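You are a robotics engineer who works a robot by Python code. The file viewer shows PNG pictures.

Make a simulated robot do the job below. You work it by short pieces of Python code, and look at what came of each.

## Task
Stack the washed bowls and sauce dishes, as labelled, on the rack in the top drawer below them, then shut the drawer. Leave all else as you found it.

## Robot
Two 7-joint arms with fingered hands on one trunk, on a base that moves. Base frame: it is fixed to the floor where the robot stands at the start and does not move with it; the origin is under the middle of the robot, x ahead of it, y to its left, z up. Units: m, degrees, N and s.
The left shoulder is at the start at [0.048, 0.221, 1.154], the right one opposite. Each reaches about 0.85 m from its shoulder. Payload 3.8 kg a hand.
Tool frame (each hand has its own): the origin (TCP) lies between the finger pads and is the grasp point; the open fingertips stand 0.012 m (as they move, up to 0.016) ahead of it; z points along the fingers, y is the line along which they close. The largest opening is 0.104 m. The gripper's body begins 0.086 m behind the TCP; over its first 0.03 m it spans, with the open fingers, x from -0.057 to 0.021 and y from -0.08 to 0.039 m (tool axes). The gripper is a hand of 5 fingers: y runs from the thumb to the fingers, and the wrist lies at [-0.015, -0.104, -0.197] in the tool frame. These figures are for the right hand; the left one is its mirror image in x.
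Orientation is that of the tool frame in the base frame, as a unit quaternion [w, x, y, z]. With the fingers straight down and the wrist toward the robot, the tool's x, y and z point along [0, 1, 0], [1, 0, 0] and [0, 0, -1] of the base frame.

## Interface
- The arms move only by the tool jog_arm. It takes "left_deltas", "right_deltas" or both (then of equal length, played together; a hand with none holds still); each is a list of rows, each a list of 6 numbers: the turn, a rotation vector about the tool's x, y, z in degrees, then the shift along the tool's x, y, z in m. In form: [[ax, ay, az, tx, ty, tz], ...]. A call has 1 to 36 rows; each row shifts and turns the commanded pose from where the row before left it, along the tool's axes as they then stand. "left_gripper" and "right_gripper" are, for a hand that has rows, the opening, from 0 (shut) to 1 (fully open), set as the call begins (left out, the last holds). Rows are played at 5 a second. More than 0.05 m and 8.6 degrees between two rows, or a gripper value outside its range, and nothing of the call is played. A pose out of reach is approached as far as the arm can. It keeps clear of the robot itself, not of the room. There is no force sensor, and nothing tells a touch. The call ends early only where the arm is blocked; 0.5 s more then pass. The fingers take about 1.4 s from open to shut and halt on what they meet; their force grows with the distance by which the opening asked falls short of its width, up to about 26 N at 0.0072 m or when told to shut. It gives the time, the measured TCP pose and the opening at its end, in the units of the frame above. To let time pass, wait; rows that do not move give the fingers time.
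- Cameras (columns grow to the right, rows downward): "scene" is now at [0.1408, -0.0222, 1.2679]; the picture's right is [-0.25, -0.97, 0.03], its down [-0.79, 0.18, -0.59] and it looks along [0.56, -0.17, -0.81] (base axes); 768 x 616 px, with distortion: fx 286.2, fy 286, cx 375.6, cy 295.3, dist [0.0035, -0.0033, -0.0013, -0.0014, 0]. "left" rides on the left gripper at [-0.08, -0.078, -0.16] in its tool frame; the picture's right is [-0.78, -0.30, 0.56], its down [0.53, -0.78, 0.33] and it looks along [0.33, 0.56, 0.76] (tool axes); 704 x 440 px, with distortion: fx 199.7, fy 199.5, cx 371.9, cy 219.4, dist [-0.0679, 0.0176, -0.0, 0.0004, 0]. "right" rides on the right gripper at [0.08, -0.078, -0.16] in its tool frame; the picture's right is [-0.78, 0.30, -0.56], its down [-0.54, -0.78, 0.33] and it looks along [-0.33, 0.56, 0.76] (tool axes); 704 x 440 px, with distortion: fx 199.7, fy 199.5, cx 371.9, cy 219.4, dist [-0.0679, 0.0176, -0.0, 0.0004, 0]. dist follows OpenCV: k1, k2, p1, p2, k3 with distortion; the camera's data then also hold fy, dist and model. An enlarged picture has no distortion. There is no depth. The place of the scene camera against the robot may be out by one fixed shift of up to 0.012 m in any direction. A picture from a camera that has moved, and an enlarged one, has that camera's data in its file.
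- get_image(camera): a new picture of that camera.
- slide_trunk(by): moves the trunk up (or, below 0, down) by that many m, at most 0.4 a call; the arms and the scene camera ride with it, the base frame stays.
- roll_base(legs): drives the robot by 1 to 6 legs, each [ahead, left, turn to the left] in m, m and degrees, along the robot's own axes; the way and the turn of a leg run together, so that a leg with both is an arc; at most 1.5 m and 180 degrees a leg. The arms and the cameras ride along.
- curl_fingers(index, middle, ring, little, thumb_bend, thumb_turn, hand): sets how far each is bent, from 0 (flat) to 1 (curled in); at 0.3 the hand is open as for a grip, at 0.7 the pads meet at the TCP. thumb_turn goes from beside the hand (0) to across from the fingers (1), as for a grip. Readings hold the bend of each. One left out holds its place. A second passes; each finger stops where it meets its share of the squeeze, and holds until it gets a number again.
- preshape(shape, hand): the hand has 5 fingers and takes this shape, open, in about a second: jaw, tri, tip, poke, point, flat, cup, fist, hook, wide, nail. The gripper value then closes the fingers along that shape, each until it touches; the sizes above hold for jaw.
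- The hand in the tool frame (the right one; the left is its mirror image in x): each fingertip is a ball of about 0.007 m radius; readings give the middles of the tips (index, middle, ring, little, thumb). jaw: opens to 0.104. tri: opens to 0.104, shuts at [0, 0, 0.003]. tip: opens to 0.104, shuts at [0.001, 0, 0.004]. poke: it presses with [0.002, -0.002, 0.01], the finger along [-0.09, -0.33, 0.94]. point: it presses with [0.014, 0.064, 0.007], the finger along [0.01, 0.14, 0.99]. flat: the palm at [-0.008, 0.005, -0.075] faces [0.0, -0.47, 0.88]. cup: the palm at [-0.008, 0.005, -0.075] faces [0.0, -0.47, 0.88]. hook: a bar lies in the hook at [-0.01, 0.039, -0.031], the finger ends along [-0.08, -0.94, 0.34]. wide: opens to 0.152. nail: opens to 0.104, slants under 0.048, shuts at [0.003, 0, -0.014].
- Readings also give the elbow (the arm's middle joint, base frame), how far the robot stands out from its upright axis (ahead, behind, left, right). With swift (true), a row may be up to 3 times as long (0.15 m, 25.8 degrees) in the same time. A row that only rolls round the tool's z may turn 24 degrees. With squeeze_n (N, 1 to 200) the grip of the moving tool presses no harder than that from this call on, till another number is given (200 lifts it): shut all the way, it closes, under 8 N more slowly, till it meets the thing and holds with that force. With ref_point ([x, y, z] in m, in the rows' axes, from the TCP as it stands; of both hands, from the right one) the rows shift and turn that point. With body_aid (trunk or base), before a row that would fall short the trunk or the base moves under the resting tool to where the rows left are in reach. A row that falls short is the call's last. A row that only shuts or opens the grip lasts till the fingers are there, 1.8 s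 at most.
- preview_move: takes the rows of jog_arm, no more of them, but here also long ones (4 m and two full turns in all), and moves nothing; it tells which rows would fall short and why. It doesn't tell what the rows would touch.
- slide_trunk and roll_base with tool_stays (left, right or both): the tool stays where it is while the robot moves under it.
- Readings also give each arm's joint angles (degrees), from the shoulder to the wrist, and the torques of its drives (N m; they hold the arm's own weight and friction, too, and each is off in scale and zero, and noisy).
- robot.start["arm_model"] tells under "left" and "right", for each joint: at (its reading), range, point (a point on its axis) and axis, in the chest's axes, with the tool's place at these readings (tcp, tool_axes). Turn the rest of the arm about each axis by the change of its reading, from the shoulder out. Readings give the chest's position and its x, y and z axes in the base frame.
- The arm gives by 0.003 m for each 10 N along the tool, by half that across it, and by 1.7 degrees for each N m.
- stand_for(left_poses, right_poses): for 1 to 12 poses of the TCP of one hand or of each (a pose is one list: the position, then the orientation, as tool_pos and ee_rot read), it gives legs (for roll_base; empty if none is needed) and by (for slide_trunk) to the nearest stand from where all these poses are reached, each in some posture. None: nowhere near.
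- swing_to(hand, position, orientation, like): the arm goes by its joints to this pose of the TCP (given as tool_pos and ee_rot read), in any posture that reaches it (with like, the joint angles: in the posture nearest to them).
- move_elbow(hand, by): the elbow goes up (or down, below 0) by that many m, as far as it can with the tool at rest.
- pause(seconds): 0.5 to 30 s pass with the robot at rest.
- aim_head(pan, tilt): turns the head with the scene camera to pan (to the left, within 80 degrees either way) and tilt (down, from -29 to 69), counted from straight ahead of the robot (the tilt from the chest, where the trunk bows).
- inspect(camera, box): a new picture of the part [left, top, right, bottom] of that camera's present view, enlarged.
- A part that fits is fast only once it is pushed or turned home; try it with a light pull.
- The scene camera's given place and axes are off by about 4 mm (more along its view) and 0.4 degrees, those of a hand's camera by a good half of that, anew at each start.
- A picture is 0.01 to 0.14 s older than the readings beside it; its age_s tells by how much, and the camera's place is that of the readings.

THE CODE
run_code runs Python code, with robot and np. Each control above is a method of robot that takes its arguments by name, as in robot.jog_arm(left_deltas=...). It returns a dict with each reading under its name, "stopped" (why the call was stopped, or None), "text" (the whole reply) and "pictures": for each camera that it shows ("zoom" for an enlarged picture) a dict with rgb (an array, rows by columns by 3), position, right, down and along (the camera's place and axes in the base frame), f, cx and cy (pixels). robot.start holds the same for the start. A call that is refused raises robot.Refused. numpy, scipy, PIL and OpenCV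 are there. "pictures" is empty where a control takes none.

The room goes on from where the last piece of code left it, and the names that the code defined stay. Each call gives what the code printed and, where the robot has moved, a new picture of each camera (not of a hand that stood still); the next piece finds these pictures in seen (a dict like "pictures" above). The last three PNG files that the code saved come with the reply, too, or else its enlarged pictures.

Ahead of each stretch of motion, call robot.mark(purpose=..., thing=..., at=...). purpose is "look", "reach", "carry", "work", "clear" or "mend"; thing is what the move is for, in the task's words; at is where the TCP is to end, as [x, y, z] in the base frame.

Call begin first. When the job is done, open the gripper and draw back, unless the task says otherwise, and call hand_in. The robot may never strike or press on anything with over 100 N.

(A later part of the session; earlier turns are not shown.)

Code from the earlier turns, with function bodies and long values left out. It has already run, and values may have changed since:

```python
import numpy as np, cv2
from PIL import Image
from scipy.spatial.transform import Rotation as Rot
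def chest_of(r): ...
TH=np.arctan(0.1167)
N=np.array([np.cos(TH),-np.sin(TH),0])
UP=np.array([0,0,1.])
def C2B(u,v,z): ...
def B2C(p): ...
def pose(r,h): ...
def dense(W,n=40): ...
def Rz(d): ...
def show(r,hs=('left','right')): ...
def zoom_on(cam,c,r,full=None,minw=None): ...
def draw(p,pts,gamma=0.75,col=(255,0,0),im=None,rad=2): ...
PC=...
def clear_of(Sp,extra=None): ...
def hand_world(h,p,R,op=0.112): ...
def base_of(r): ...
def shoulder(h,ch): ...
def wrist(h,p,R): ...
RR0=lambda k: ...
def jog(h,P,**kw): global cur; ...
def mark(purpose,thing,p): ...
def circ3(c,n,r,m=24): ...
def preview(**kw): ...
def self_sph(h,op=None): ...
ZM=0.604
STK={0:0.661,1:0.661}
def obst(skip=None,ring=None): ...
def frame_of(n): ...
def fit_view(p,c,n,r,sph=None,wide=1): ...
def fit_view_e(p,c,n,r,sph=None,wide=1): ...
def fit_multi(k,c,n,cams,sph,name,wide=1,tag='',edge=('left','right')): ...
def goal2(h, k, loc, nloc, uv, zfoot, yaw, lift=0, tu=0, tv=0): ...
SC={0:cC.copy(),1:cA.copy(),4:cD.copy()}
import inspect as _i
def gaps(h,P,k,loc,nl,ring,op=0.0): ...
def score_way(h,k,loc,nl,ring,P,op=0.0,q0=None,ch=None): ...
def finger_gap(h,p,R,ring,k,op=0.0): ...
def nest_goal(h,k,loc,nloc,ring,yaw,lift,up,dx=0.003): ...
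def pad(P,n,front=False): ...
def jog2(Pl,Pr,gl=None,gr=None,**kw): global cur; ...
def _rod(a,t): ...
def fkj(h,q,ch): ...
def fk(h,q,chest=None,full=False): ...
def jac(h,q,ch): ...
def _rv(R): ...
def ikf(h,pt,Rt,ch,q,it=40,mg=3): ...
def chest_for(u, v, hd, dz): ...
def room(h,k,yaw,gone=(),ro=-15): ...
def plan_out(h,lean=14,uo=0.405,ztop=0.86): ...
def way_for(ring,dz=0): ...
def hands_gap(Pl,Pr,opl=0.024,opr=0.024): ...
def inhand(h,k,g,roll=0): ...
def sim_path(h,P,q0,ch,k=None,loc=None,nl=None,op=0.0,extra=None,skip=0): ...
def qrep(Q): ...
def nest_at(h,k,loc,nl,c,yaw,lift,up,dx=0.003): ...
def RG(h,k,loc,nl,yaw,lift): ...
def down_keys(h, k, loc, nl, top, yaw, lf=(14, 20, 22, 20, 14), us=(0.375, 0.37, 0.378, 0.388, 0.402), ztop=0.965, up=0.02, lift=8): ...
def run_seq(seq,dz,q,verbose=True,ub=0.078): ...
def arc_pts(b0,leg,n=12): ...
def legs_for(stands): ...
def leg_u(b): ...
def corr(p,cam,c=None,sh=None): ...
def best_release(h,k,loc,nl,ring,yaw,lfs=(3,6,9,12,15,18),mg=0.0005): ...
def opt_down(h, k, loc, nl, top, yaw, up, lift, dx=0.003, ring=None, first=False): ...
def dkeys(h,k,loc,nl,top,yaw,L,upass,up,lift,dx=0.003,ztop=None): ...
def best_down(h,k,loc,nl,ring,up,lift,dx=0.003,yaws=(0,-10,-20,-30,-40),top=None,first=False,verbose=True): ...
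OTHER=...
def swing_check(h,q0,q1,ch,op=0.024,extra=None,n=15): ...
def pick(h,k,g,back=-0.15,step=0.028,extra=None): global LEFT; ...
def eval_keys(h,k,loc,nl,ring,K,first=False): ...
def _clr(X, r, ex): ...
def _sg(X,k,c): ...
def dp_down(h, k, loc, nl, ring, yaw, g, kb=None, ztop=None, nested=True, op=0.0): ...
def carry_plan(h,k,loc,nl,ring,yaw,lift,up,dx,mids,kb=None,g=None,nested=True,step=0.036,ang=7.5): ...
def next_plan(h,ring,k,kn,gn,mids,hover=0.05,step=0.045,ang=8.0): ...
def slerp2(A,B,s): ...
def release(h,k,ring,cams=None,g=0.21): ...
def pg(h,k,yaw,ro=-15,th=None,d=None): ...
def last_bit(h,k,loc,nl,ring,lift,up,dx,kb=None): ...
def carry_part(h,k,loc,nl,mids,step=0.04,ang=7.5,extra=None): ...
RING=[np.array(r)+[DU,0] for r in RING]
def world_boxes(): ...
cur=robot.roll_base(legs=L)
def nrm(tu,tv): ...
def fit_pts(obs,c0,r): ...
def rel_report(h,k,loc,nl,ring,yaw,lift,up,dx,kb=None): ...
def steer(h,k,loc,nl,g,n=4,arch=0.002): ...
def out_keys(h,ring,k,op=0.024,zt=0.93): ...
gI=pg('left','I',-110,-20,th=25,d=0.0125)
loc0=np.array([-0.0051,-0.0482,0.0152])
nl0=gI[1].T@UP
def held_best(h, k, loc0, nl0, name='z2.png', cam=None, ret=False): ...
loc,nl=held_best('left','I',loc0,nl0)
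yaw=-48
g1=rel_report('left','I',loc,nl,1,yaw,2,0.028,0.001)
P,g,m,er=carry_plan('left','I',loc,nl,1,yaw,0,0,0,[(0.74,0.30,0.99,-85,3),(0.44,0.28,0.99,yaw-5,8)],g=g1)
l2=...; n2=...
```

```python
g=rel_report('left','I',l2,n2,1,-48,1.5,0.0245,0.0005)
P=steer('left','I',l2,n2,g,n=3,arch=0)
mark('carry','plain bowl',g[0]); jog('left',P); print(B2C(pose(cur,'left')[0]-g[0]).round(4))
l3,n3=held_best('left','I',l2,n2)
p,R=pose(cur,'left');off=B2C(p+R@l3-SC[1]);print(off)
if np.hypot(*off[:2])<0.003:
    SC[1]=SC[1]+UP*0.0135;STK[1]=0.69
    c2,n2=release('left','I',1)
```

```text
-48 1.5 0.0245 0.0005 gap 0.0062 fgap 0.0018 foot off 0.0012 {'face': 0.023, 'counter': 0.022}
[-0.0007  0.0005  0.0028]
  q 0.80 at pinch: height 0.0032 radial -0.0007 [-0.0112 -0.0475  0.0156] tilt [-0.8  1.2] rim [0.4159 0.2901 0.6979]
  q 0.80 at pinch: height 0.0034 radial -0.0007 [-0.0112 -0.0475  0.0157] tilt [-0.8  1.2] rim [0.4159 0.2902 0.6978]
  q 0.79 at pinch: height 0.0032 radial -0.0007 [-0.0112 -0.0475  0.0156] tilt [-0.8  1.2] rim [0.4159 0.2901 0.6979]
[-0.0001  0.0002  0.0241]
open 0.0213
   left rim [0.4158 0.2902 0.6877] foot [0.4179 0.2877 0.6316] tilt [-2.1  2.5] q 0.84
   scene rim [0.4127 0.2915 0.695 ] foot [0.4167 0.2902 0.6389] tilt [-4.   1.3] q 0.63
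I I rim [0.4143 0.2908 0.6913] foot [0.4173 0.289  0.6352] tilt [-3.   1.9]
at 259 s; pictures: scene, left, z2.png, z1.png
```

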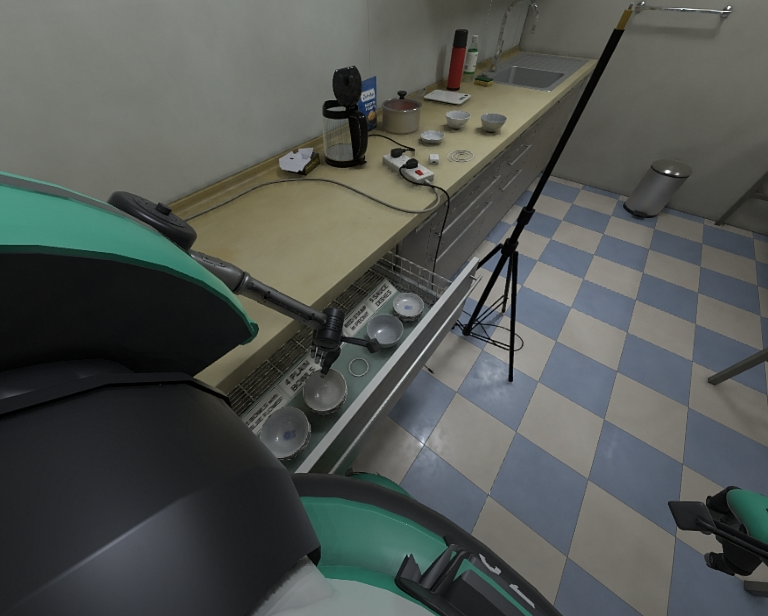

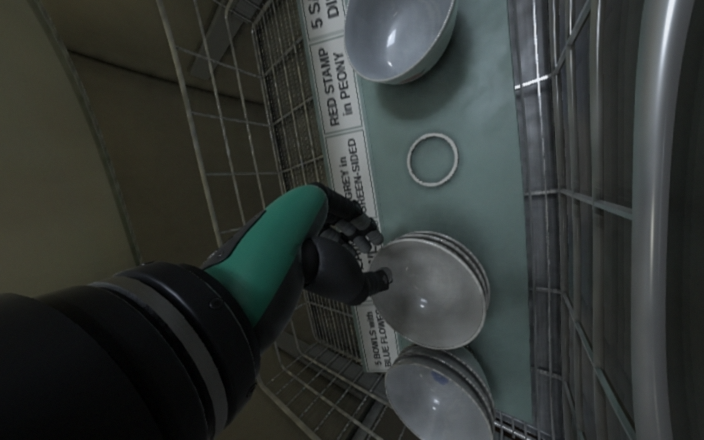

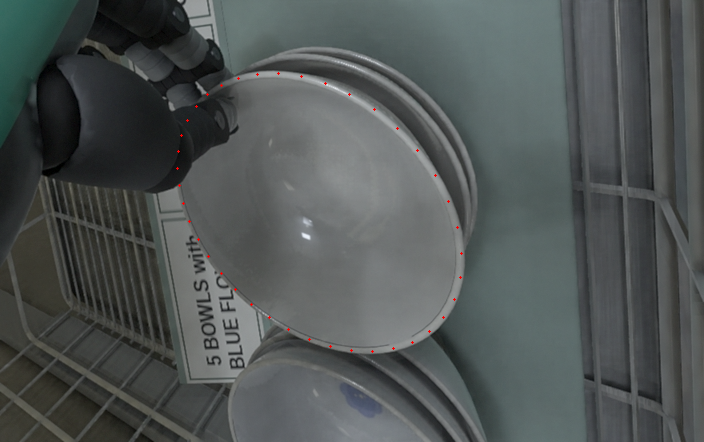

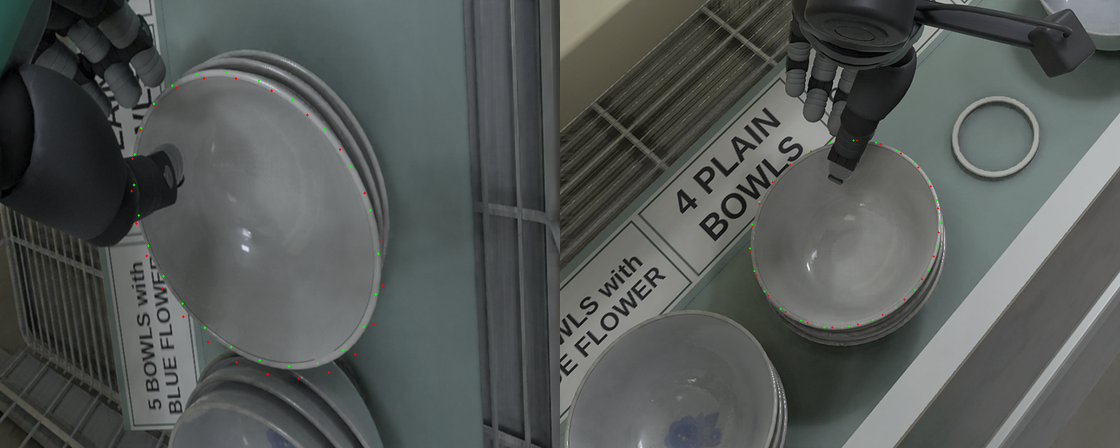

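```python
SC[1]=C2B(0.4158,0.2902,0.6875);STK[1]=0.691
ch=chest_of(cur);print(B2C(shoulder('left',ch)))
for th,y,ro in((28,-108,-36),(28,-108,-38),(30,-112,-35),(30,-112,-37)):
    g=pg('left','J',y,ro,th=th,d=0.015);Sx=hand_world('left',*g,0.024)
    print(th,y,ro,np.linalg.norm(wrist('left',*g)-shoulder('left',ch)).round(4),{a:x for a,x in clear_of(Sx,{**obst('J'),**OTHER}).items() if x<0.06},'cam',B2C(Sx[-5,:3]).round(3))
gJ=pg('left','J',-112,-36,th=29,d=0.015);l,n=inhand('left','J',gJ)
for yaw in(0,-10,-20,-30):
    g=nest_goal('left','J',l,n,0,yaw,2,0.025,0.001);K,c,prof=dp_down('left','J',l,n,0,yaw,g)
    print(yaw,round(c,1),eval_keys('left','J',l,n,0,K),B2C(wrist('left',*g)).round(3))
gK=pg('left','K',-112,-33,th=29,d=0.015);l,n=inhand('left','K',gK)
for yaw in(0,-10,-20,-30):
    g=goal2('left','K',l,n,RING[2],ZM,yaw);K,c,prof=dp_down('left','K',l,n,2,yaw,g,nested=False)
    print('K',yaw,round(c,1),eval_keys('left','K',l,n,2,K),B2C(wrist('left',*g)).round(3))
```

```text
[0.2811 0.5006 1.2803]
28 -108 -36 0.6118 {'counter': 0.02} cam [0.82  0.535 1.043]
28 -108 -38 0.6078 {'counter': 0.019} cam [0.818 0.538 1.038]
30 -112 -35 0.6113 {'counter': 0.019} cam [0.823 0.54  1.046]
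30 -112 -37 0.6074 {'counter': 0.019} cam [0.821 0.544 1.041]
0 20.3 {'h.counter': (-0.005, 33), 'p.s2': (0.026, 33)} [0.454 0.317 0.899]
-10 17.3 {'h.counter': (0.0, 28), 'c.face': (0.024, 24), 'p.s2': (0.026, 30)} [0.436 0.312 0.899]
-20 14.0 {'h.counter': (0.006, 25), 'c.face': (0.021, 23), 'p.railF': (0.025, 23), 'p.s2': (0.026, 30)} [0.416 0.31  0.899]
-30 9.5 {'h.counter': (0.012, 23), 'p.face': (0.029, 13), 'c.face': (0.016, 23), 'p.s2': (0.026, 30)} [0.397 0.312 0.899]
K 0 8.9 {'h.counter': (0.002, 36), 'p.railF': (0.026, 19), 'p.s2': (0.016, 33), 'p.s4': (0.016, 33)} [0.46 0.07 0.85]
K -10 7.4 {'h.counter': (0.014, 22), 'p.railF': (0.022, 19), 'p.s2': (0.016, 33), 'p.s4': (0.016, 33)} [0.443 0.064 0.85 ]
K -20 7.1 {'h.counter': (0.015, 21), 'p.railF': (0.02, 20), 'c.face': (0.019, 21), 'p.s2': (0.016, 32), 'p.s4': (0.016, 33)} [0.425 0.06  0.85 ]
K -30 6.0 {'h.counter': (0.015, 20), 'p.face': (0.028, 14), 'c.face': (0.017, 21), 'p.railF': (0.024, 20), 'p.s2': (0.016, 31), 'h.s4': (0.018, 36), 'p.s4': (0.016, 33)} [0.406 0.06  0.85 ]
at 259 s; pictures: none, as the robot has not moved
```

```python
KAP=0.0
def RGk(h,k,loc,nl,yaw,l):
    R=RG(h,k,loc,nl,yaw,l)
    return Rot.from_rotvec(Rz(yaw)@N*np.radians(KAP*max(l-2,0))).as_matrix()@R if KAP else R
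DP_SRC=_i.getsource(dp_down).replace("RG(h,k,loc,nl,yaw,l)","RGk(h,k,loc,nl,yaw,l)");exec(DP_SRC)
for th,y,ro in((29,-112,-36),(26,-102,-38)):
  gJ=pg('left','J',y,ro,th=th,d=0.015);l,n=inhand('left','J',gJ);print(np.linalg.norm(wrist('left',*gJ)-shoulder('left',ch)).round(4))
  for KAP in(-0.6,0,0.6):
    for yaw in(-25,-35,-45):
        g=nest_goal('left','J',l,n,0,yaw,2,0.025,0.001);K,c,prof=dp_down('left','J',l,n,0,yaw,g)
        print(th,KAP,yaw,round(c,1),{a:x[0] for a,x in eval_keys('left','J',l,n,0,K).items() if x[0]<0.025})
KAP=0
```

```text
0.6106
29 -0.6 -25 12.0 {'h.counter': 0.013, 'p.face': 0.024, 'p.railF': 0.023, 'c.face': 0.022}
29 -0.6 -35 8.1 {'h.counter': 0.012, 'c.face': 0.011}
29 -0.6 -45 12.1 {'h.counter': 0.013, 'c.face': 0.001, 'h.s2': 0.012}
29 0 -25 11.7 {'h.counter': 0.012, 'p.railF': 0.024, 'c.face': 0.021}
29 0 -35 8.2 {'h.counter': 0.011, 'c.face': 0.012}
29 0 -45 13.3 {'h.counter': 0.01, 'c.face': 0.004, 'h.s2': 0.012}
29 0.6 -25 11.4 {'h.counter': 0.013, 'c.face': 0.02, 'p.railF': 0.024}
29 0.6 -35 8.2 {'h.counter': 0.013, 'c.face': 0.013}
29 0.6 -45 13.4 {'h.counter': 0.011, 'c.face': 0.004, 'h.s2': 0.012}
0.6099
26 -0.6 -25 9.8 {'h.counter': 0.013, 'c.face': 0.015}
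26 -0.6 -35 8.6 {'h.counter': 0.009, 'c.face': 0.006}
26 -0.6 -45 23.2 {'h.counter': 0.009, 'c.face': -0.005, 'h.s2': 0.012}
26 0 -25 10.2 {'h.counter': 0.01, 'c.face': 0.016}
26 0 -35 9.8 {'h.counter': 0.008, 'c.face': 0.008}
26 0 -45 29.3 {'h.counter': 0.008, 'c.face': -0.004, 'h.s2': 0.012}
26 0.6 -25 10.2 {'h.counter': 0.013, 'c.face': 0.016}
26 0.6 -35 9.8 {'h.counter': 0.009, 'c.face': 0.008}
26 0.6 -45 29.3 {'h.counter': 0.009, 'c.face': -0.004, 'h.s2': 0.012}
at 259 s; pictures: none, as the robot has not moved
```

```python
gJ=pg('left','J',-110,-36.5,th=28,d=0.015);print(np.linalg.norm(wrist('left',*gJ)-shoulder('left',ch)).round(4))
P,m,er=next_plan('left',1,'I','J',gJ,[(0.48,0.26,1.0,0.2),(0.74,0.36,1.01,0.7)],hover=0.04)
fg=min(finger_gap('left',*x,1,'I',0.024) for x in dense(P[:5],4));print(fg)
if m>0.012 and er<0.002 and fg>0.0028 and preview(left=P):
    mark('reach','bowl with blue flower',gJ[0]); jog('left',P); show(cur,['left']);print(B2C(PC['J']))
    c2,n2=fit_multi('J',PC['J'],UP,['left'],self_sph('left'),'z1.png',1,'J')
    fit_multi('I',SC[1],UP,['scene'],self_sph('left'),'z2.png',1,'I')
```

```text
0.6108
23 rows q4 54..135 q6 -84..-37 q1 49..95 q2 64..130 q7 -111..89 e 0.0002 {'h.face': 0.018, 'h.counter': 0.015} [  95.  118. -110.   55.  112.  -46. -111.]
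  fingers [0.0042, 0.0049, 0.0063, 0.0077, 0.0114, 0.017, 0.027]
0.004238575500765294
t 263.9 stopped None base [0.1171, 0.5079, -96.7] chest [0.1236, 0.5308, 1.2822] [-0.1166, -0.9927, -0.0305] trunk [-0.353, 0.104]
left uvz [0.9446 0.4466 0.9905] [-0.155, 0.877, -0.289, 0.351] open 0.0213 q [94.5, 118.3, -109.1, 56.1, 112.2, -45.7, -110.5] tq [-2.64, -1.02, 6.46, -1.38, 0.21, 0.54, 0.1] elbow [0.6202, 0.5463, 1.2629]
[0.9849 0.4992 0.9402]
   left rim [0.9876 0.4997 0.941 ] foot [0.9878 0.4996 0.8848] tilt [-0.2  0.1] q 1.0
J J rim [0.9876 0.4997 0.941 ] foot [0.9878 0.4996 0.8848] tilt [-0.2  0.1]
   scene rim [0.4152 0.2896 0.6868] foot [0.4177 0.2868 0.6307] tilt [-2.5  2.9] q 0.96
I I rim [0.4152 0.2896 0.6868] foot [0.4177 0.2868 0.6307] tilt [-2.5  2.9]
at 264 s; pictures: scene, left, z1.png, z2.png
```

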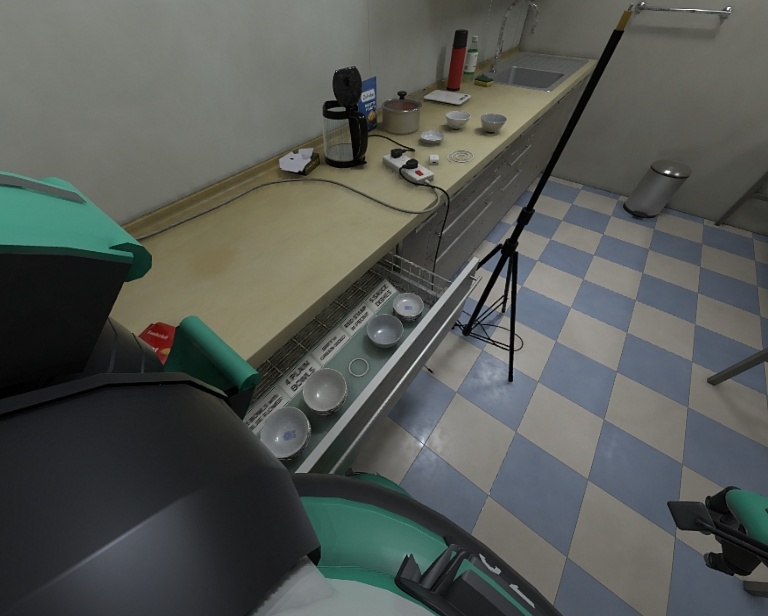

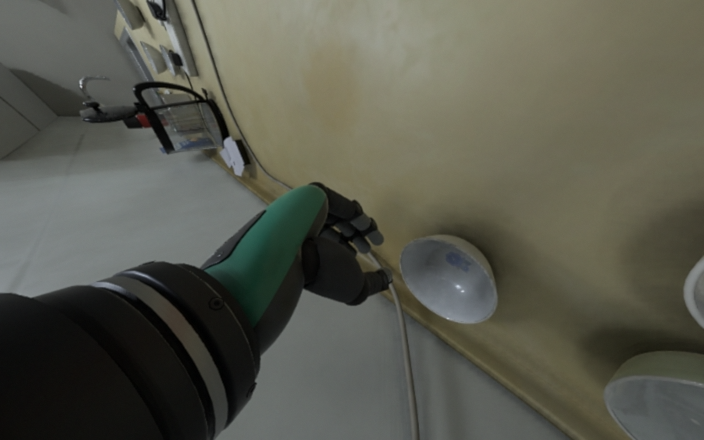

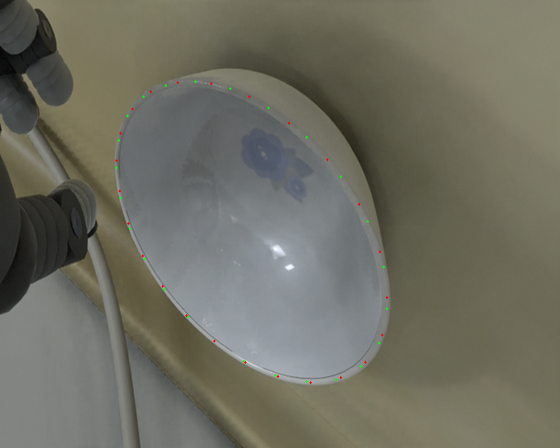

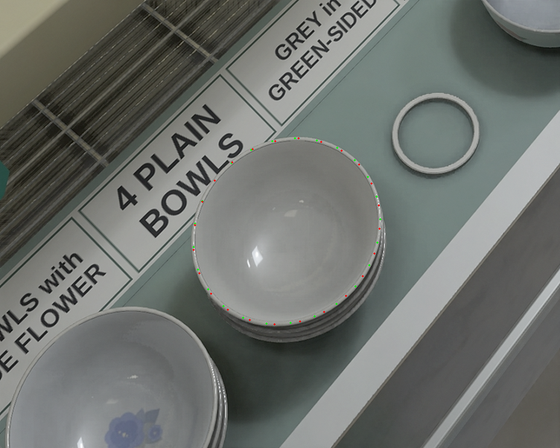

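```python
PICK_SRC=_i.getsource(pick).replace("return held(h,k,loc,nl,cams=[h],name='z2.png',wide=2)","globals()['NOM']=(loc,nl);print('nominal',loc.round(4));return held_best(h,k,loc,nl)").replace("<0.004 and","<0.0045 and");exec(PICK_SRC)
PC['J']=C2B(0.9872,0.4997,0.9403)
gJ=pg('left','J',-110,-37.5,th=28,d=0.015);print(np.linalg.norm(wrist('left',*gJ)-shoulder('left',chest_of(cur))).round(4),(hand_world('left',*gJ,0.024)[:,:3]@N).max())
loc,nl=pick('left','J',gJ,back=-0.3)
show(cur,['left'])
```

```text
0.6101 0.9825983060660114
7 q4 34..56 q6 -45..-42 q1 94..120 q2 110..118 q7 -126..-110 {'h.counter': 0.02}
open 0.0213 dz [-0.0286 -0.0183 -0.0098  0.0078 -0.0077] r [0.0615 0.0663 0.0746 0.087  0.031 ]
err [-0.0012  0.0019 -0.0017]
open 0.0002 dz [-0.0244 -0.0121  0.0006  0.0145 -0.014 ] r [0.0521 0.0569 0.0591 0.0713 0.0437]
nominal [-0.0028 -0.0495  0.0105]
  q 0.93 at pinch: height 0.0011 radial 0.0005 [-0.0119 -0.0482  0.0079] tilt [-3.8  3.9] rim [0.9703 0.5026 0.9713]
  q 0.92 at pinch: height 0.0012 radial 0.0005 [-0.0119 -0.0482  0.0079] tilt [-3.8  3.9] rim [0.9702 0.5026 0.9713]
  q 0.91 at pinch: height 0.0014 radial 0.0005 [-0.0119 -0.0481  0.0081] tilt [-4.   3.9] rim [0.9704 0.5025 0.9711]
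t 268.5 stopped None base [0.1171, 0.5079, -96.7] chest [0.1238, 0.5309, 1.2822] [-0.1167, -0.9927, -0.0304] trunk [-0.353, 0.104]
left uvz [0.9581 0.4549 0.9609] [-0.149, 0.878, -0.284, 0.357] open 0.0002 q [104.3, 115.4, -118.8, 47.0, 116.5, -44.4, -118.2] tq [-2.23, -5.45, 6.32, -1.6, 0.26, 0.52, -0.03] elbow [0.6242, 0.5292, 1.2417]
at 268 s; pictures: scene, left, z2.png
```

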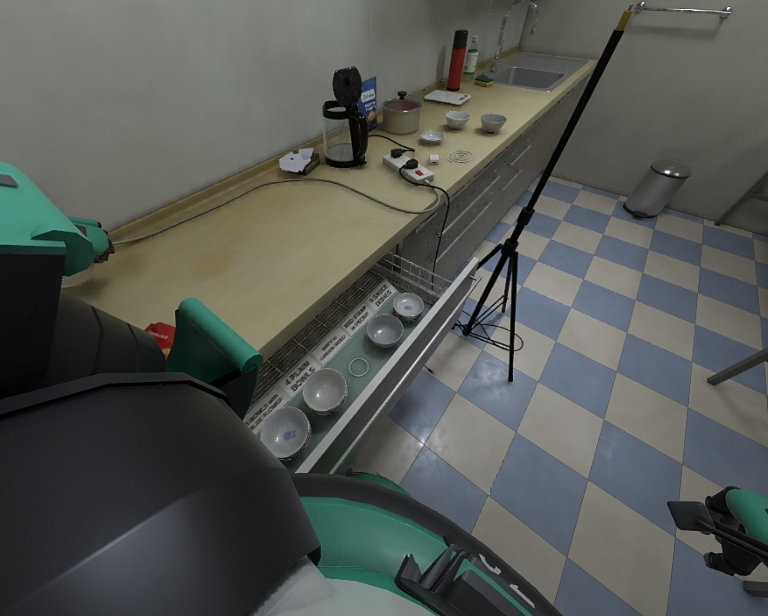

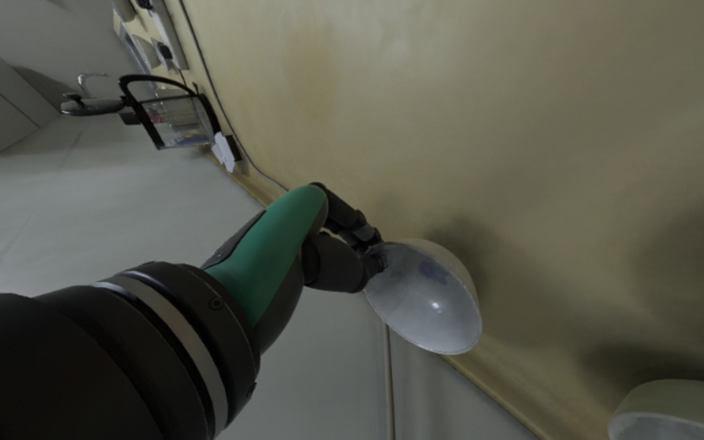

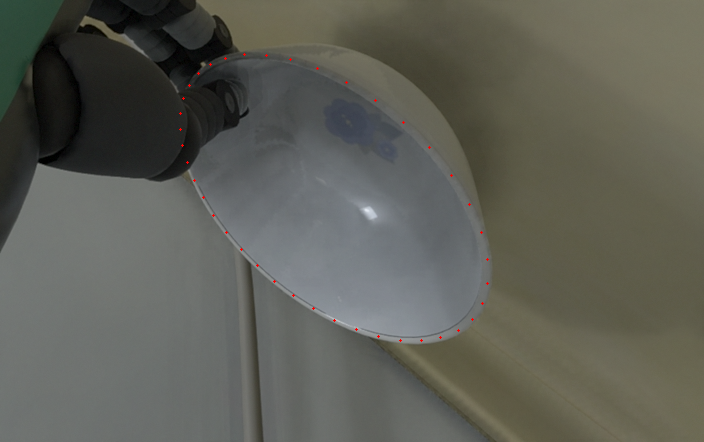

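```python
P,m,er=carry_part('left','J',loc,nl,[(0.84,0.41,0.995,-80,5),(0.57,0.265,1.0,-35,8)])
if m>0.012 and er<0.002 and preview(left=P):
    mark('carry','bowl with blue flower',SC[0]+N*0.045+UP*0.02); jog('left',P)
    L,pts=legs_for([(0.057,0.678,-90)]);print(L)
    cur=robot.roll_base(legs=L); show(cur,['left']);b=base_of(cur);print(B2C(np.r_[b[:2],0]),b[2]+np.degrees(TH))
    l2,n2=held_best('left','J',loc,nl)
    print(B2C(SC[0]));c0,n0=fit_multi('N',SC[0],UP,['scene'],self_sph('left'),'z1.png',1,'N')
```

```text
14 rows q4 47..109 q6 -90..-35 q1 65..104 q2 95..118 q7 -118..50 e 0.0002 {'p.counter': 0.029} [ 68.  95. -82. 110.  59. -91.  50.]
[[-0.15994995771579948, -0.0004992546911794336, 0.043690748139681546]]
t 273.6 stopped None base [0.138, 0.6687, -96.7] chest [0.1413, 0.6923, 1.2818] [-0.1165, -0.9928, -0.0287] trunk [-0.352, 0.105]
left uvz [0.6102 0.3991 0.9942] [-0.27, 0.899, 0.284, 0.196] open 0.0002 q [64.4, 95.8, -78.7, 109.8, 58.9, -90.5, 50.2] tq [6.89, 6.01, 7.75, -0.1, -0.64, -0.34, 0.04] elbow [0.6469, 0.5914, 1.2875]
[0.0596 0.6802 0.    ] -90.0436907481397
  q 0.93 at pinch: height 0.0010 radial -0.0023 [-0.0103 -0.0465  0.007 ] tilt [-4.4  4.7] rim [0.5716 0.4271 1.001 ]
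  q 0.92 at pinch: height 0.0012 radial -0.0022 [-0.0105 -0.0465  0.0072] tilt [-4.6  4.4] rim [0.5715 0.4271 1.0007]
  q 0.92 at pinch: height 0.0011 radial -0.0023 [-0.0103 -0.0465  0.0071] tilt [-4.4  4.6] rim [0.5717 0.4272 1.0009]
[0.4158 0.4208 0.6875]
   scene rim [0.4165 0.4202 0.6873] foot [0.4189 0.4189 0.6311] tilt [-2.4  1.4] q 0.99
N N rim [0.4165 0.4202 0.6873] foot [0.4189 0.4189 0.6311] tilt [-2.4  1.4]
at 274 s; pictures: scene, right, left, z2.png, z1.png
```

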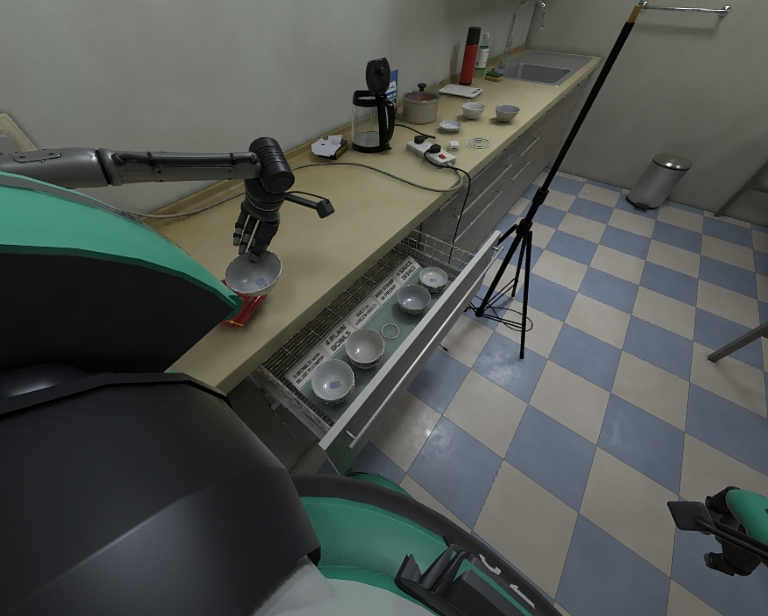

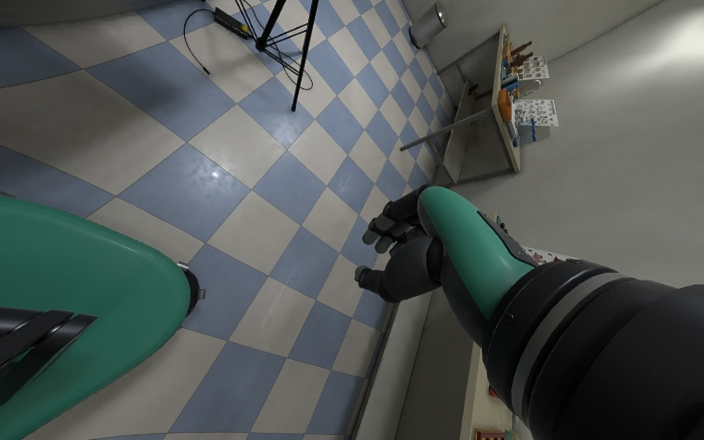

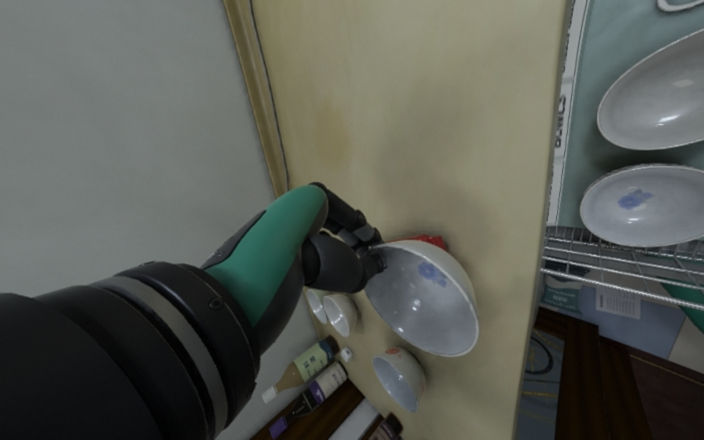

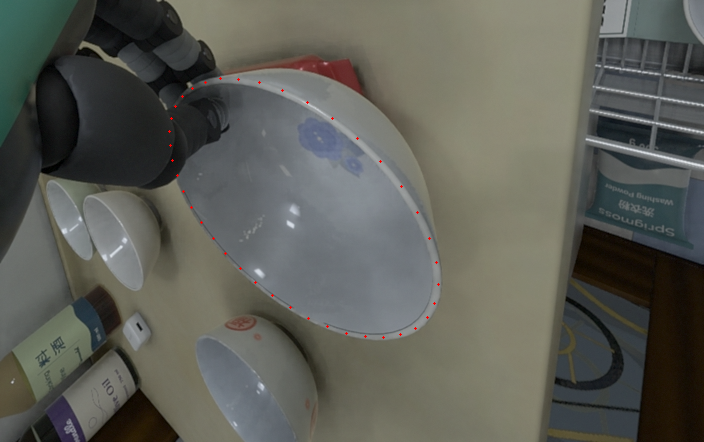

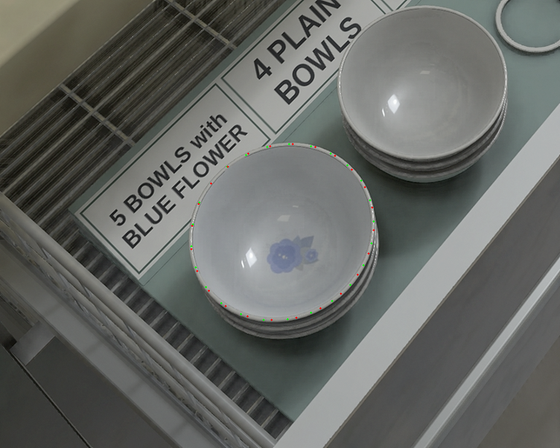

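```python
SC[0]=C2B(0.4163,0.4204,0.6875);STK[0]=0.691
loc=(loc+l2)/2;nl=(nl+n2)/np.linalg.norm(nl+n2)
for lift,up,dx in((2,0.031,0.001),(4,0.029,0.001),(6,0.027,0.001),(6,0.026,0.002)): rel_report('left','J',loc,nl,0,-28,lift,up,dx)
for yaw in(-20,-26,-32,-38):
    g=nest_goal('left','J',loc,nl,0,yaw,5,0.034,0.001);K,c,prof=dp_down('left','J',loc,nl,0,yaw,g)
    print(yaw,round(c,1),{a:x for a,x in eval_keys('left','J',loc,nl,0,K).items() if x[0]<0.025})
print(prof.round(3))
```

```text
-28 2 0.031 0.001 gap 0.0090 fgap 0.0032 foot off 0.0020 {'counter': 0.015}
-28 4 0.029 0.001 gap 0.0079 fgap 0.0031 foot off 0.0030 {'face': 0.029, 'counter': 0.018}
-28 6 0.027 0.001 gap 0.0058 fgap 0.0030 foot off 0.0039 {'face': 0.025, 'counter': 0.02}
-28 6 0.026 0.002 gap 0.0064 fgap 0.0018 foot off 0.0049 {'face': 0.025, 'counter': 0.02}
-20 11.3 {'h.counter': (0.009, 23), 'c.face': (0.018, 21)}
-26 8.8 {'h.counter': (0.012, 22), 'c.face': (0.013, 23)}
-32 7.7 {'h.counter': (0.015, 21), 'c.face': (0.012, 23)}
-38 8.7 {'h.counter': (0.015, 21), 'c.face': (0.005, 30)}
[[0.965 6.    0.382 0.084]
 [0.926 4.    0.378 0.057]
 [0.896 4.    0.372 0.042]
 [0.866 4.    0.37  0.034]
 [0.836 4.    0.372 0.03 ]
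 [0.806 4.    0.372 0.031]
 [0.782 4.    0.38  0.028]
 [0.76  0.    0.395 0.014]
 [0.743 0.    0.41  0.012]
 [0.73  0.    0.418 0.015]]
at 274 s; pictures: none, as the robot has not moved
```

```python
yaw=-30
g1=nest_goal('left','J',loc,nl,0,yaw,4,0.033,0.001)
P,g,m,er=carry_plan('left','J',loc,nl,0,yaw,0,0,0,[(0.43,0.42,0.995,yaw,6)],g=g1,step=0.026)
if m>0.0105 and er<0.002 and preview(left=P):
    mark('carry','bowl with blue flower',g1[0]-UP*0.005); jog('left',P); show(cur,['left']);print(B2C(pose(cur,'left')[0]-g1[0]).round(4))
    l2,n2=held_best('left','J',loc,nl); held_best('left','J',loc,nl,'z1.png','scene')
```

```text
21 rows q4 82..121 q6 -107..-75 q1 44..64 q2 55..95 q7 50..89 e 0.0002 {'h.face': 0.013, 'h.counter': 0.014, 'p.face': 0.029, 'p.s2': 0.026, 'p.noodles': 0.022} [ 45.  55. -92.  82.  49. -76.  81.]
  gaps [0.025, 0.0095, 0.0086, 0.0084, 0.0094] 0.0069
t 278.3 stopped None base [0.142, 0.6667, -96.9] chest [0.1414, 0.6893, 1.2811] [-0.1166, -0.9927, -0.0304] trunk [-0.352, 0.105]
left uvz [0.4573 0.3952 0.7115] [-0.305, 0.881, 0.316, 0.175] open 0.0002 q [44.0, 55.4, -90.3, 82.1, 48.5, -76.2, 80.3] tq [10.6, 6.59, 5.05, 1.14, -0.28, -0.7, -0.01] elbow [0.5603, 0.4744, 1.1418]
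[-0.0001 -0.0015  0.    ]
  q 0.87 at pinch: height 0.0003 radial 0.0000 [-0.009  -0.0481  0.0077] tilt [-0.7  3.4] rim [0.4163 0.4211 0.7218]
  q 0.87 at pinch: height 0.0002 radial 0.0001 [-0.009  -0.0481  0.0077] tilt [-0.7  3.5] rim [0.4163 0.4211 0.7218]
  q 0.86 at pinch: height 0.0004 radial 0.0001 [-0.009  -0.0481  0.0077] tilt [-0.7  3.3] rim [0.4163 0.4211 0.7217]
  q 0.85 at pinch: height -0.0019 radial 0.0015 [-0.0087 -0.0502  0.0068] tilt [-0.6  4.2] rim [0.4149 0.4218 0.7235]
  q 0.84 at pinch: height -0.0021 radial 0.0015 [-0.0086 -0.0503  0.0067] tilt [-0.8  4.2] rim [0.415  0.4218 0.7236]
  q 0.84 at pinch: height -0.0020 radial 0.0014 [-0.0087 -0.0501  0.0068] tilt [-0.8  4.3] rim [0.415  0.4217 0.7234]
at 278 s; pictures: scene, left, z2.png, z1.png
```

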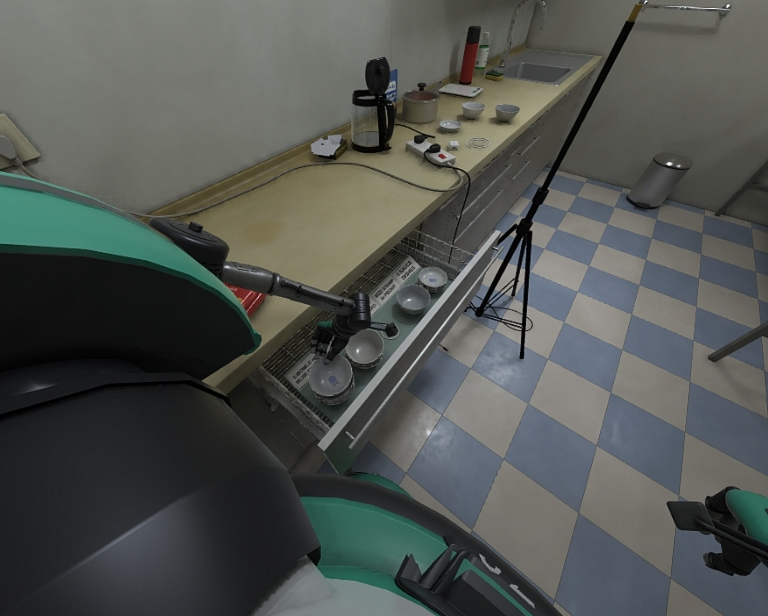

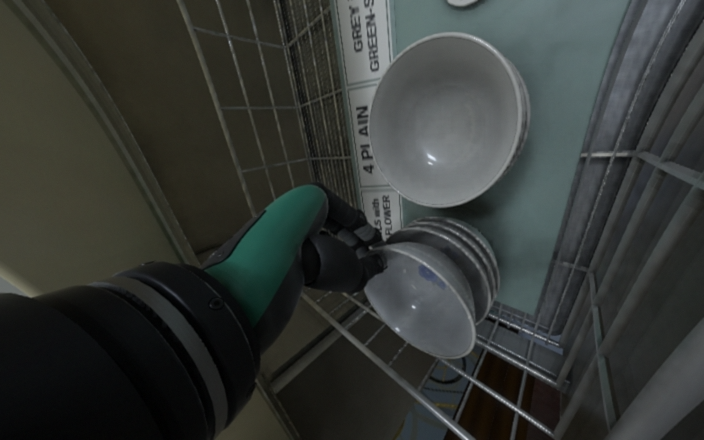

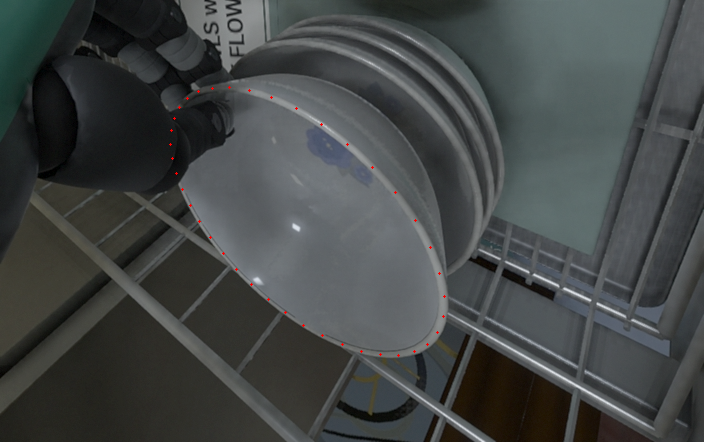

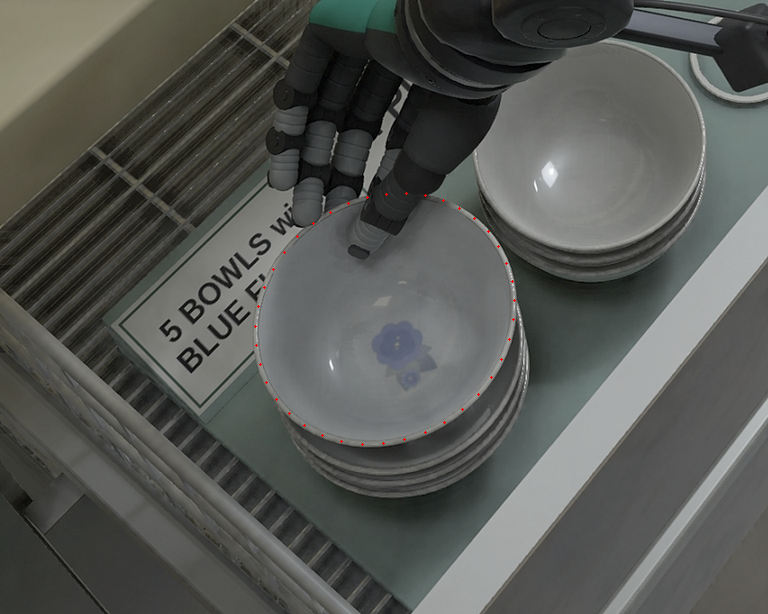

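```python
g=rel_report('left','J',l2,n2,0,-30,4,0.0285,0.0003)
P=steer('left','J',l2,n2,g,n=3,arch=0)
mark('carry','bowl with blue flower',g[0]); jog('left',P); print(B2C(pose(cur,'left')[0]-g[0]).round(4))
l3,n3=held_best('left','J',l2,n2)
p,R=pose(cur,'left');off=B2C(p+R@l3-SC[0]);print(off)
if np.hypot(*off[:2])<0.0035:
    SC[0]=SC[0]+UP*0.0135;STK[0]=0.705
    c2,n2=release('left','J',0)
```

```text
-30 4 0.0285 0.0003 gap 0.0071 fgap 0.0025 foot off 0.0023 {'face': 0.022, 'counter': 0.023}
[-0.0006 -0.0006 -0.0003]
  q 0.80 at pinch: height 0.0008 radial -0.0010 [-0.0087 -0.0469  0.0081] tilt [-3.6  1.7] rim [0.4154 0.4205 0.7151]
  q 0.80 at pinch: height 0.0007 radial -0.0010 [-0.0086 -0.0469  0.0081] tilt [-3.6  1.7] rim [0.4154 0.4205 0.7151]
  q 0.80 at pinch: height 0.0007 radial -0.0010 [-0.0086 -0.0469  0.0081] tilt [-3.6  1.7] rim [0.4154 0.4205 0.7151]
[-0.0009  0.0001  0.0276]
open 0.0216
   left rim [0.4175 0.42   0.7002] foot [0.4198 0.4202 0.6441] tilt [-2.4 -0.2] q 0.82
   scene rim [0.416  0.4208 0.7013] foot [0.4189 0.4201 0.6452] tilt [-3.   0.7] q 0.89
J J rim [0.4168 0.4204 0.7008] foot [0.4194 0.4202 0.6446] tilt [-2.7  0.3]
at 281 s; pictures: scene, left, z2.png, z1.png
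```

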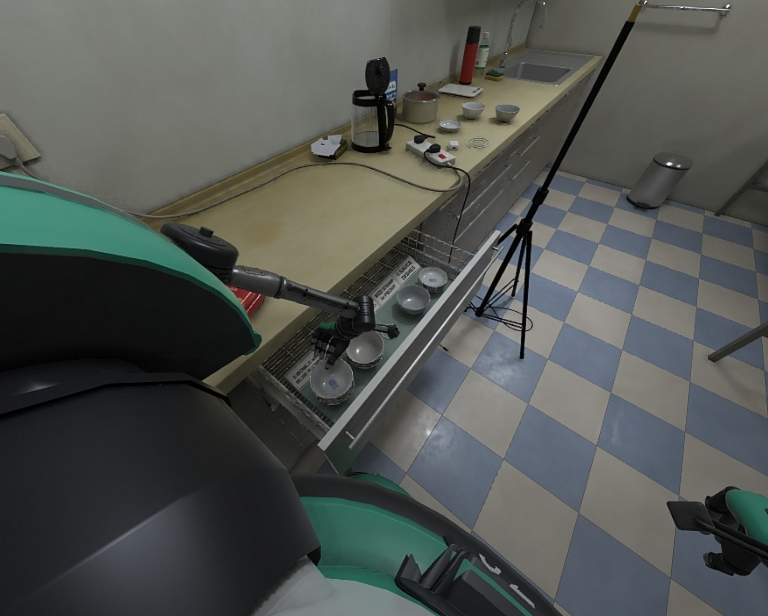

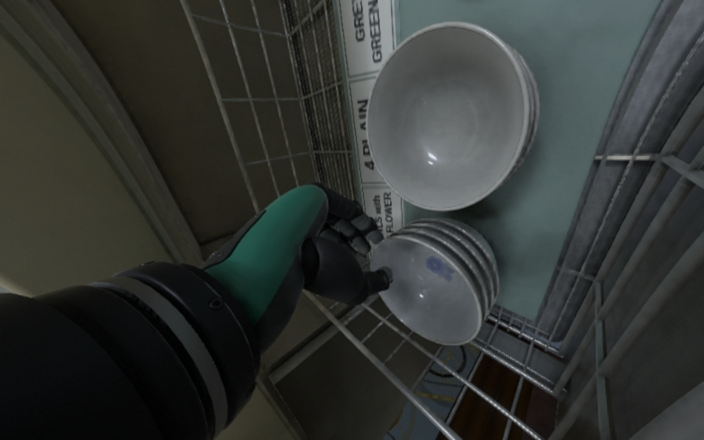

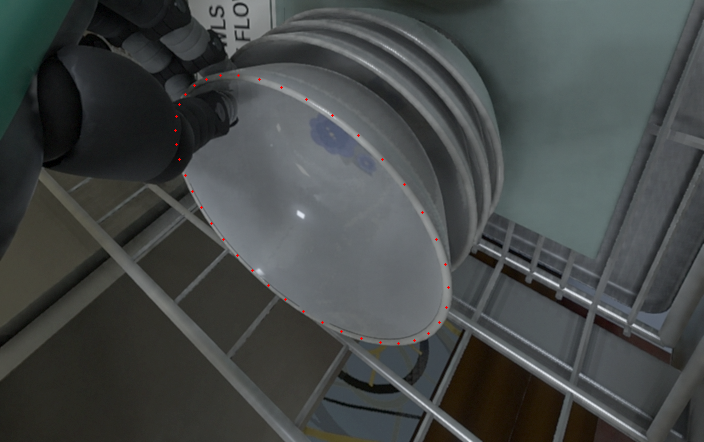

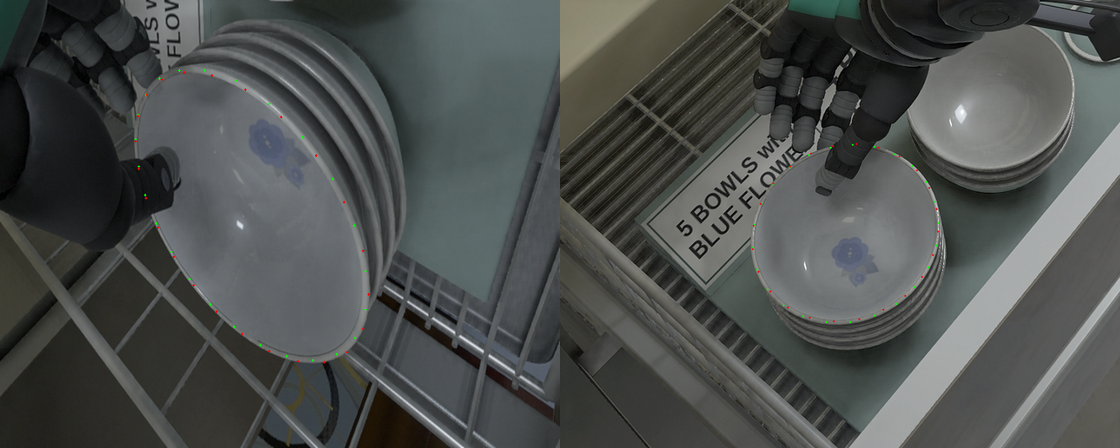

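```python
SC[0]=C2B(0.4167,0.4204,0.7008)
gL=pg('left','L',-78,-15,th=25,d=0.013);print(room('left','L',-78),np.linalg.norm(wrist('left',*gL)-shoulder('left',chest_of(cur))).round(4))
P,m,er=next_plan('left',0,'J','L',gL,[(0.48,0.39,1.01,0.2),(0.70,0.52,1.02,0.7)],hover=0.04,step=0.036)
fg=min(finger_gap('left',*x,0,'J',0.024) for x in dense(P[:5],4));print(fg)
if m>0.0105 and er<0.002 and fg>0.0028 and preview(left=P):
    mark('reach','plain bowl',gL[0]); jog('left',P); show(cur,['left']);print(B2C(PC['L']))
    c2,n2=fit_multi('L',PC['L'],UP,['left'],self_sph('left'),'z1.png',1,'L')
    fit_multi('I',SC[1],UP,['scene'],self_sph('left'),'z2.png',1,'I')
```

```text
(0.052, 'K') 0.569
26 rows q4 65..124 q6 -107..-54 q1 43..79 q2 52..126 q7 -49..87 e 0.0001 {'h.face': 0.013, 'h.counter': 0.011} [ 79. 117. -99.  66. 104. -57. -50.]
  fingers [0.0022, 0.0024, 0.0038, 0.0039, 0.0062, 0.0074, 0.0148]
0.0021208053928101515
at 281 s; pictures: none, as the robot has not moved
```

```python
if m>0.0105 and er<0.002 and fg>0.002 and preview(left=P):
    mark('reach','plain bowl',gL[0]); jog('left',P); show(cur,['left']);print(B2C(PC['L']))
    c2,n2=fit_multi('L',PC['L'],UP,['left'],self_sph('left'),'z1.png',1,'L')
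    fit_multi('I',SC[1],UP,['scene'],self_sph('left'),'z2.png',1,'I')
    fit_multi('J',SC[0],UP,['scene'],self_sph('left'),'z2.png',1,'J')
```

```text
t 286.5 stopped None base [0.142, 0.6667, -96.9] chest [0.1414, 0.6894, 1.2806] [-0.1165, -0.9927, -0.0304] trunk [-0.352, 0.105]
left uvz [0.8652 0.6004 0.9983] [-0.22, 0.968, 0.017, 0.119] open 0.0212 q [79.8, 117.6, -98.9, 65.9, 102.8, -57.0, -49.5] tq [-1.25, 3.09, 7.16, -1.91, 0.07, 0.31, -0.03] elbow [0.64, 0.6987, 1.2977]
[0.8622 0.6628 0.9402]
   left rim [0.863  0.6624 0.9409] foot [0.8628 0.6625 0.8847] tilt [ 0.2 -0.1] q 1.0
L L rim [0.863  0.6624 0.9409] foot [0.8628 0.6625 0.8847] tilt [ 0.2 -0.1]
   scene rim [0.4156 0.2894 0.6863] foot [0.418  0.2867 0.6302] tilt [-2.4  2.7] q 0.98
I I rim [0.4156 0.2894 0.6863] foot [0.418  0.2867 0.6302] tilt [-2.4  2.7]
   scene rim [0.4162 0.4207 0.7008] foot [0.4188 0.4203 0.6446] tilt [-2.7  0.4] q 0.98
J J rim [0.4162 0.4207 0.7008] foot [0.4188 0.4203 0.6446] tilt [-2.7  0.4]
at 286 s; pictures: scene, left, z1.png, z2.png
```

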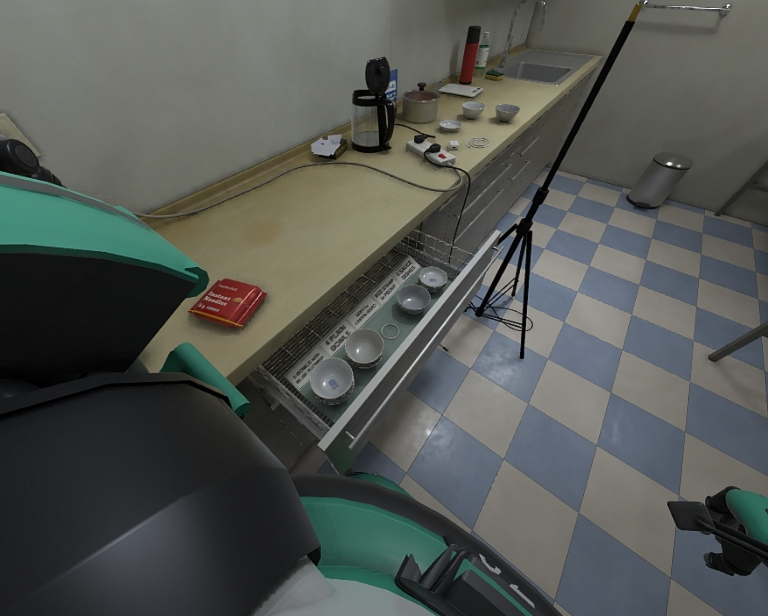

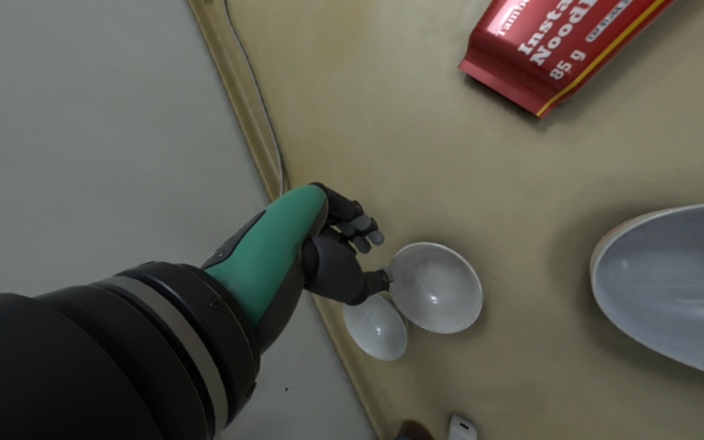

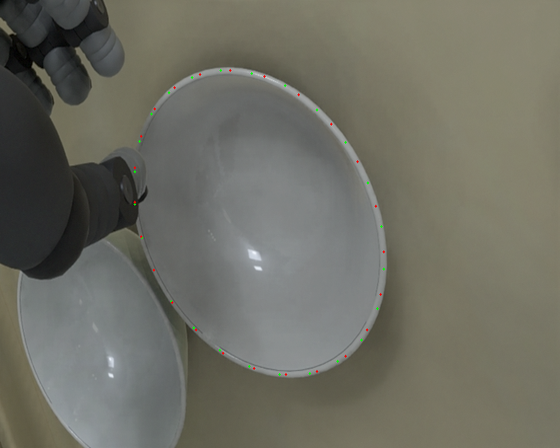

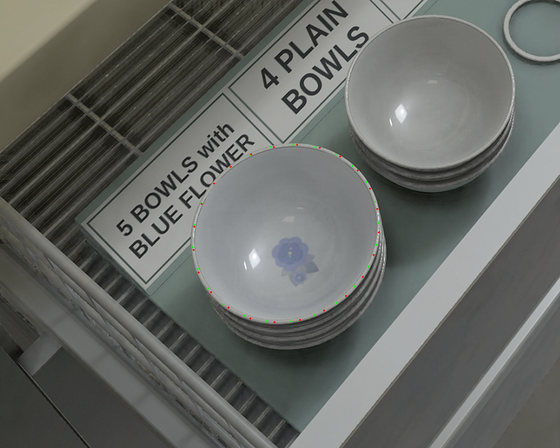

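```python
SC[1]=C2B(0.4157,0.2897,0.6872)
PC['L']=C2B(0.8628,0.6624,0.9404)
gL=pg('left','L',-78,-15,th=25,d=0.013)
loc,nl=pick('left','L',gL,back=-0.3)
for yaw in(-35,-45,-55):
    g1=rel_report('left','L',loc,nl,1,yaw,2,0.028,0.001)
    P,g,m,er=carry_plan('left','L',loc,nl,1,yaw,0,0,0,[(0.76,0.53,1.005,-70,3),(0.44,0.31,1.0,yaw-5,8)],g=g1)
```

```text
7 q4 58..66 q6 -56..-48 q1 79..86 q2 113..118 q7 -55..-49 {'h.counter': 0.024}
open 0.0212 dz [-0.0241 -0.0201 -0.0121  0.0008 -0.0053] r [0.0677 0.0687 0.0779 0.0885 0.0342]
err [ 0.0015 -0.0014 -0.0014]
open 0.0007 dz [-0.0191 -0.0138 -0.005   0.0082 -0.0099] r [0.0533 0.0569 0.062  0.0731 0.0443]
nominal [-0.0033 -0.0523  0.0115]
  q 0.97 at pinch: height 0.0011 radial -0.0043 [-0.0019 -0.0482  0.0105] tilt [-1.6 -0.8] rim [0.8532 0.6599 0.9739]
  q 0.95 at pinch: height 0.0012 radial -0.0043 [-0.0019 -0.0483  0.0105] tilt [-1.7 -0.8] rim [0.8532 0.6599 0.9738]
  q 0.95 at pinch: height 0.0012 radial -0.0043 [-0.0019 -0.0483  0.0105] tilt [-1.7 -0.8] rim [0.8532 0.6599 0.9739]
-35 2 0.028 0.001 gap 0.0078 fgap 0.0037 foot off 0.0020 {'counter': 0.003}
28 rows q4 63..111 q6 -93..-51 q1 50..81 q2 47..118 q7 -50..109 e 0.0002 {'h.counter': 0.003, 'p.railF': 0.029, 'p.s1': 0.021, 'p.K': 0.026, 'p.noodles': 0.024} [ 51.  48. -89.  63.  56. -60.  80.]
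  gaps [0.0089, 0.0051, 0.0058, 0.0069, 0.0078] 0.0037
-45 2 0.028 0.001 gap 0.0078 fgap 0.0037 foot off 0.0020 {'counter': 0.008}
27 rows q4 63..112 q6 -89..-51 q1 50..81 q2 47..118 q7 -50..95 e 0.0002 {'h.counter': 0.008, 'p.railF': 0.028, 'p.s1': 0.021, 'p.K': 0.026, 'p.noodles': 0.024} [ 51.  47. -89.  64.  54. -57.  73.]
  gaps [0.0337, 0.0091, 0.0035, 0.0048, 0.0078] 0.0037
-55 2 0.028 0.001 gap 0.0078 fgap 0.0037 foot off 0.0020 {'counter': 0.015}
28 rows q4 64..113 q6 -86..-51 q1 51..81 q2 47..118 q7 -50..78 e 0.0002 {'h.counter': 0.015, 'p.s1': 0.021, 'p.K': 0.026, 'p.noodles': 0.024} [ 51.  47. -90.  65.  53. -55.  65.]
  gaps [0.0398, 0.0114, 0.0061, 0.0059, 0.0078] 0.0037
at 291 s; pictures: scene, left, z2.png
```

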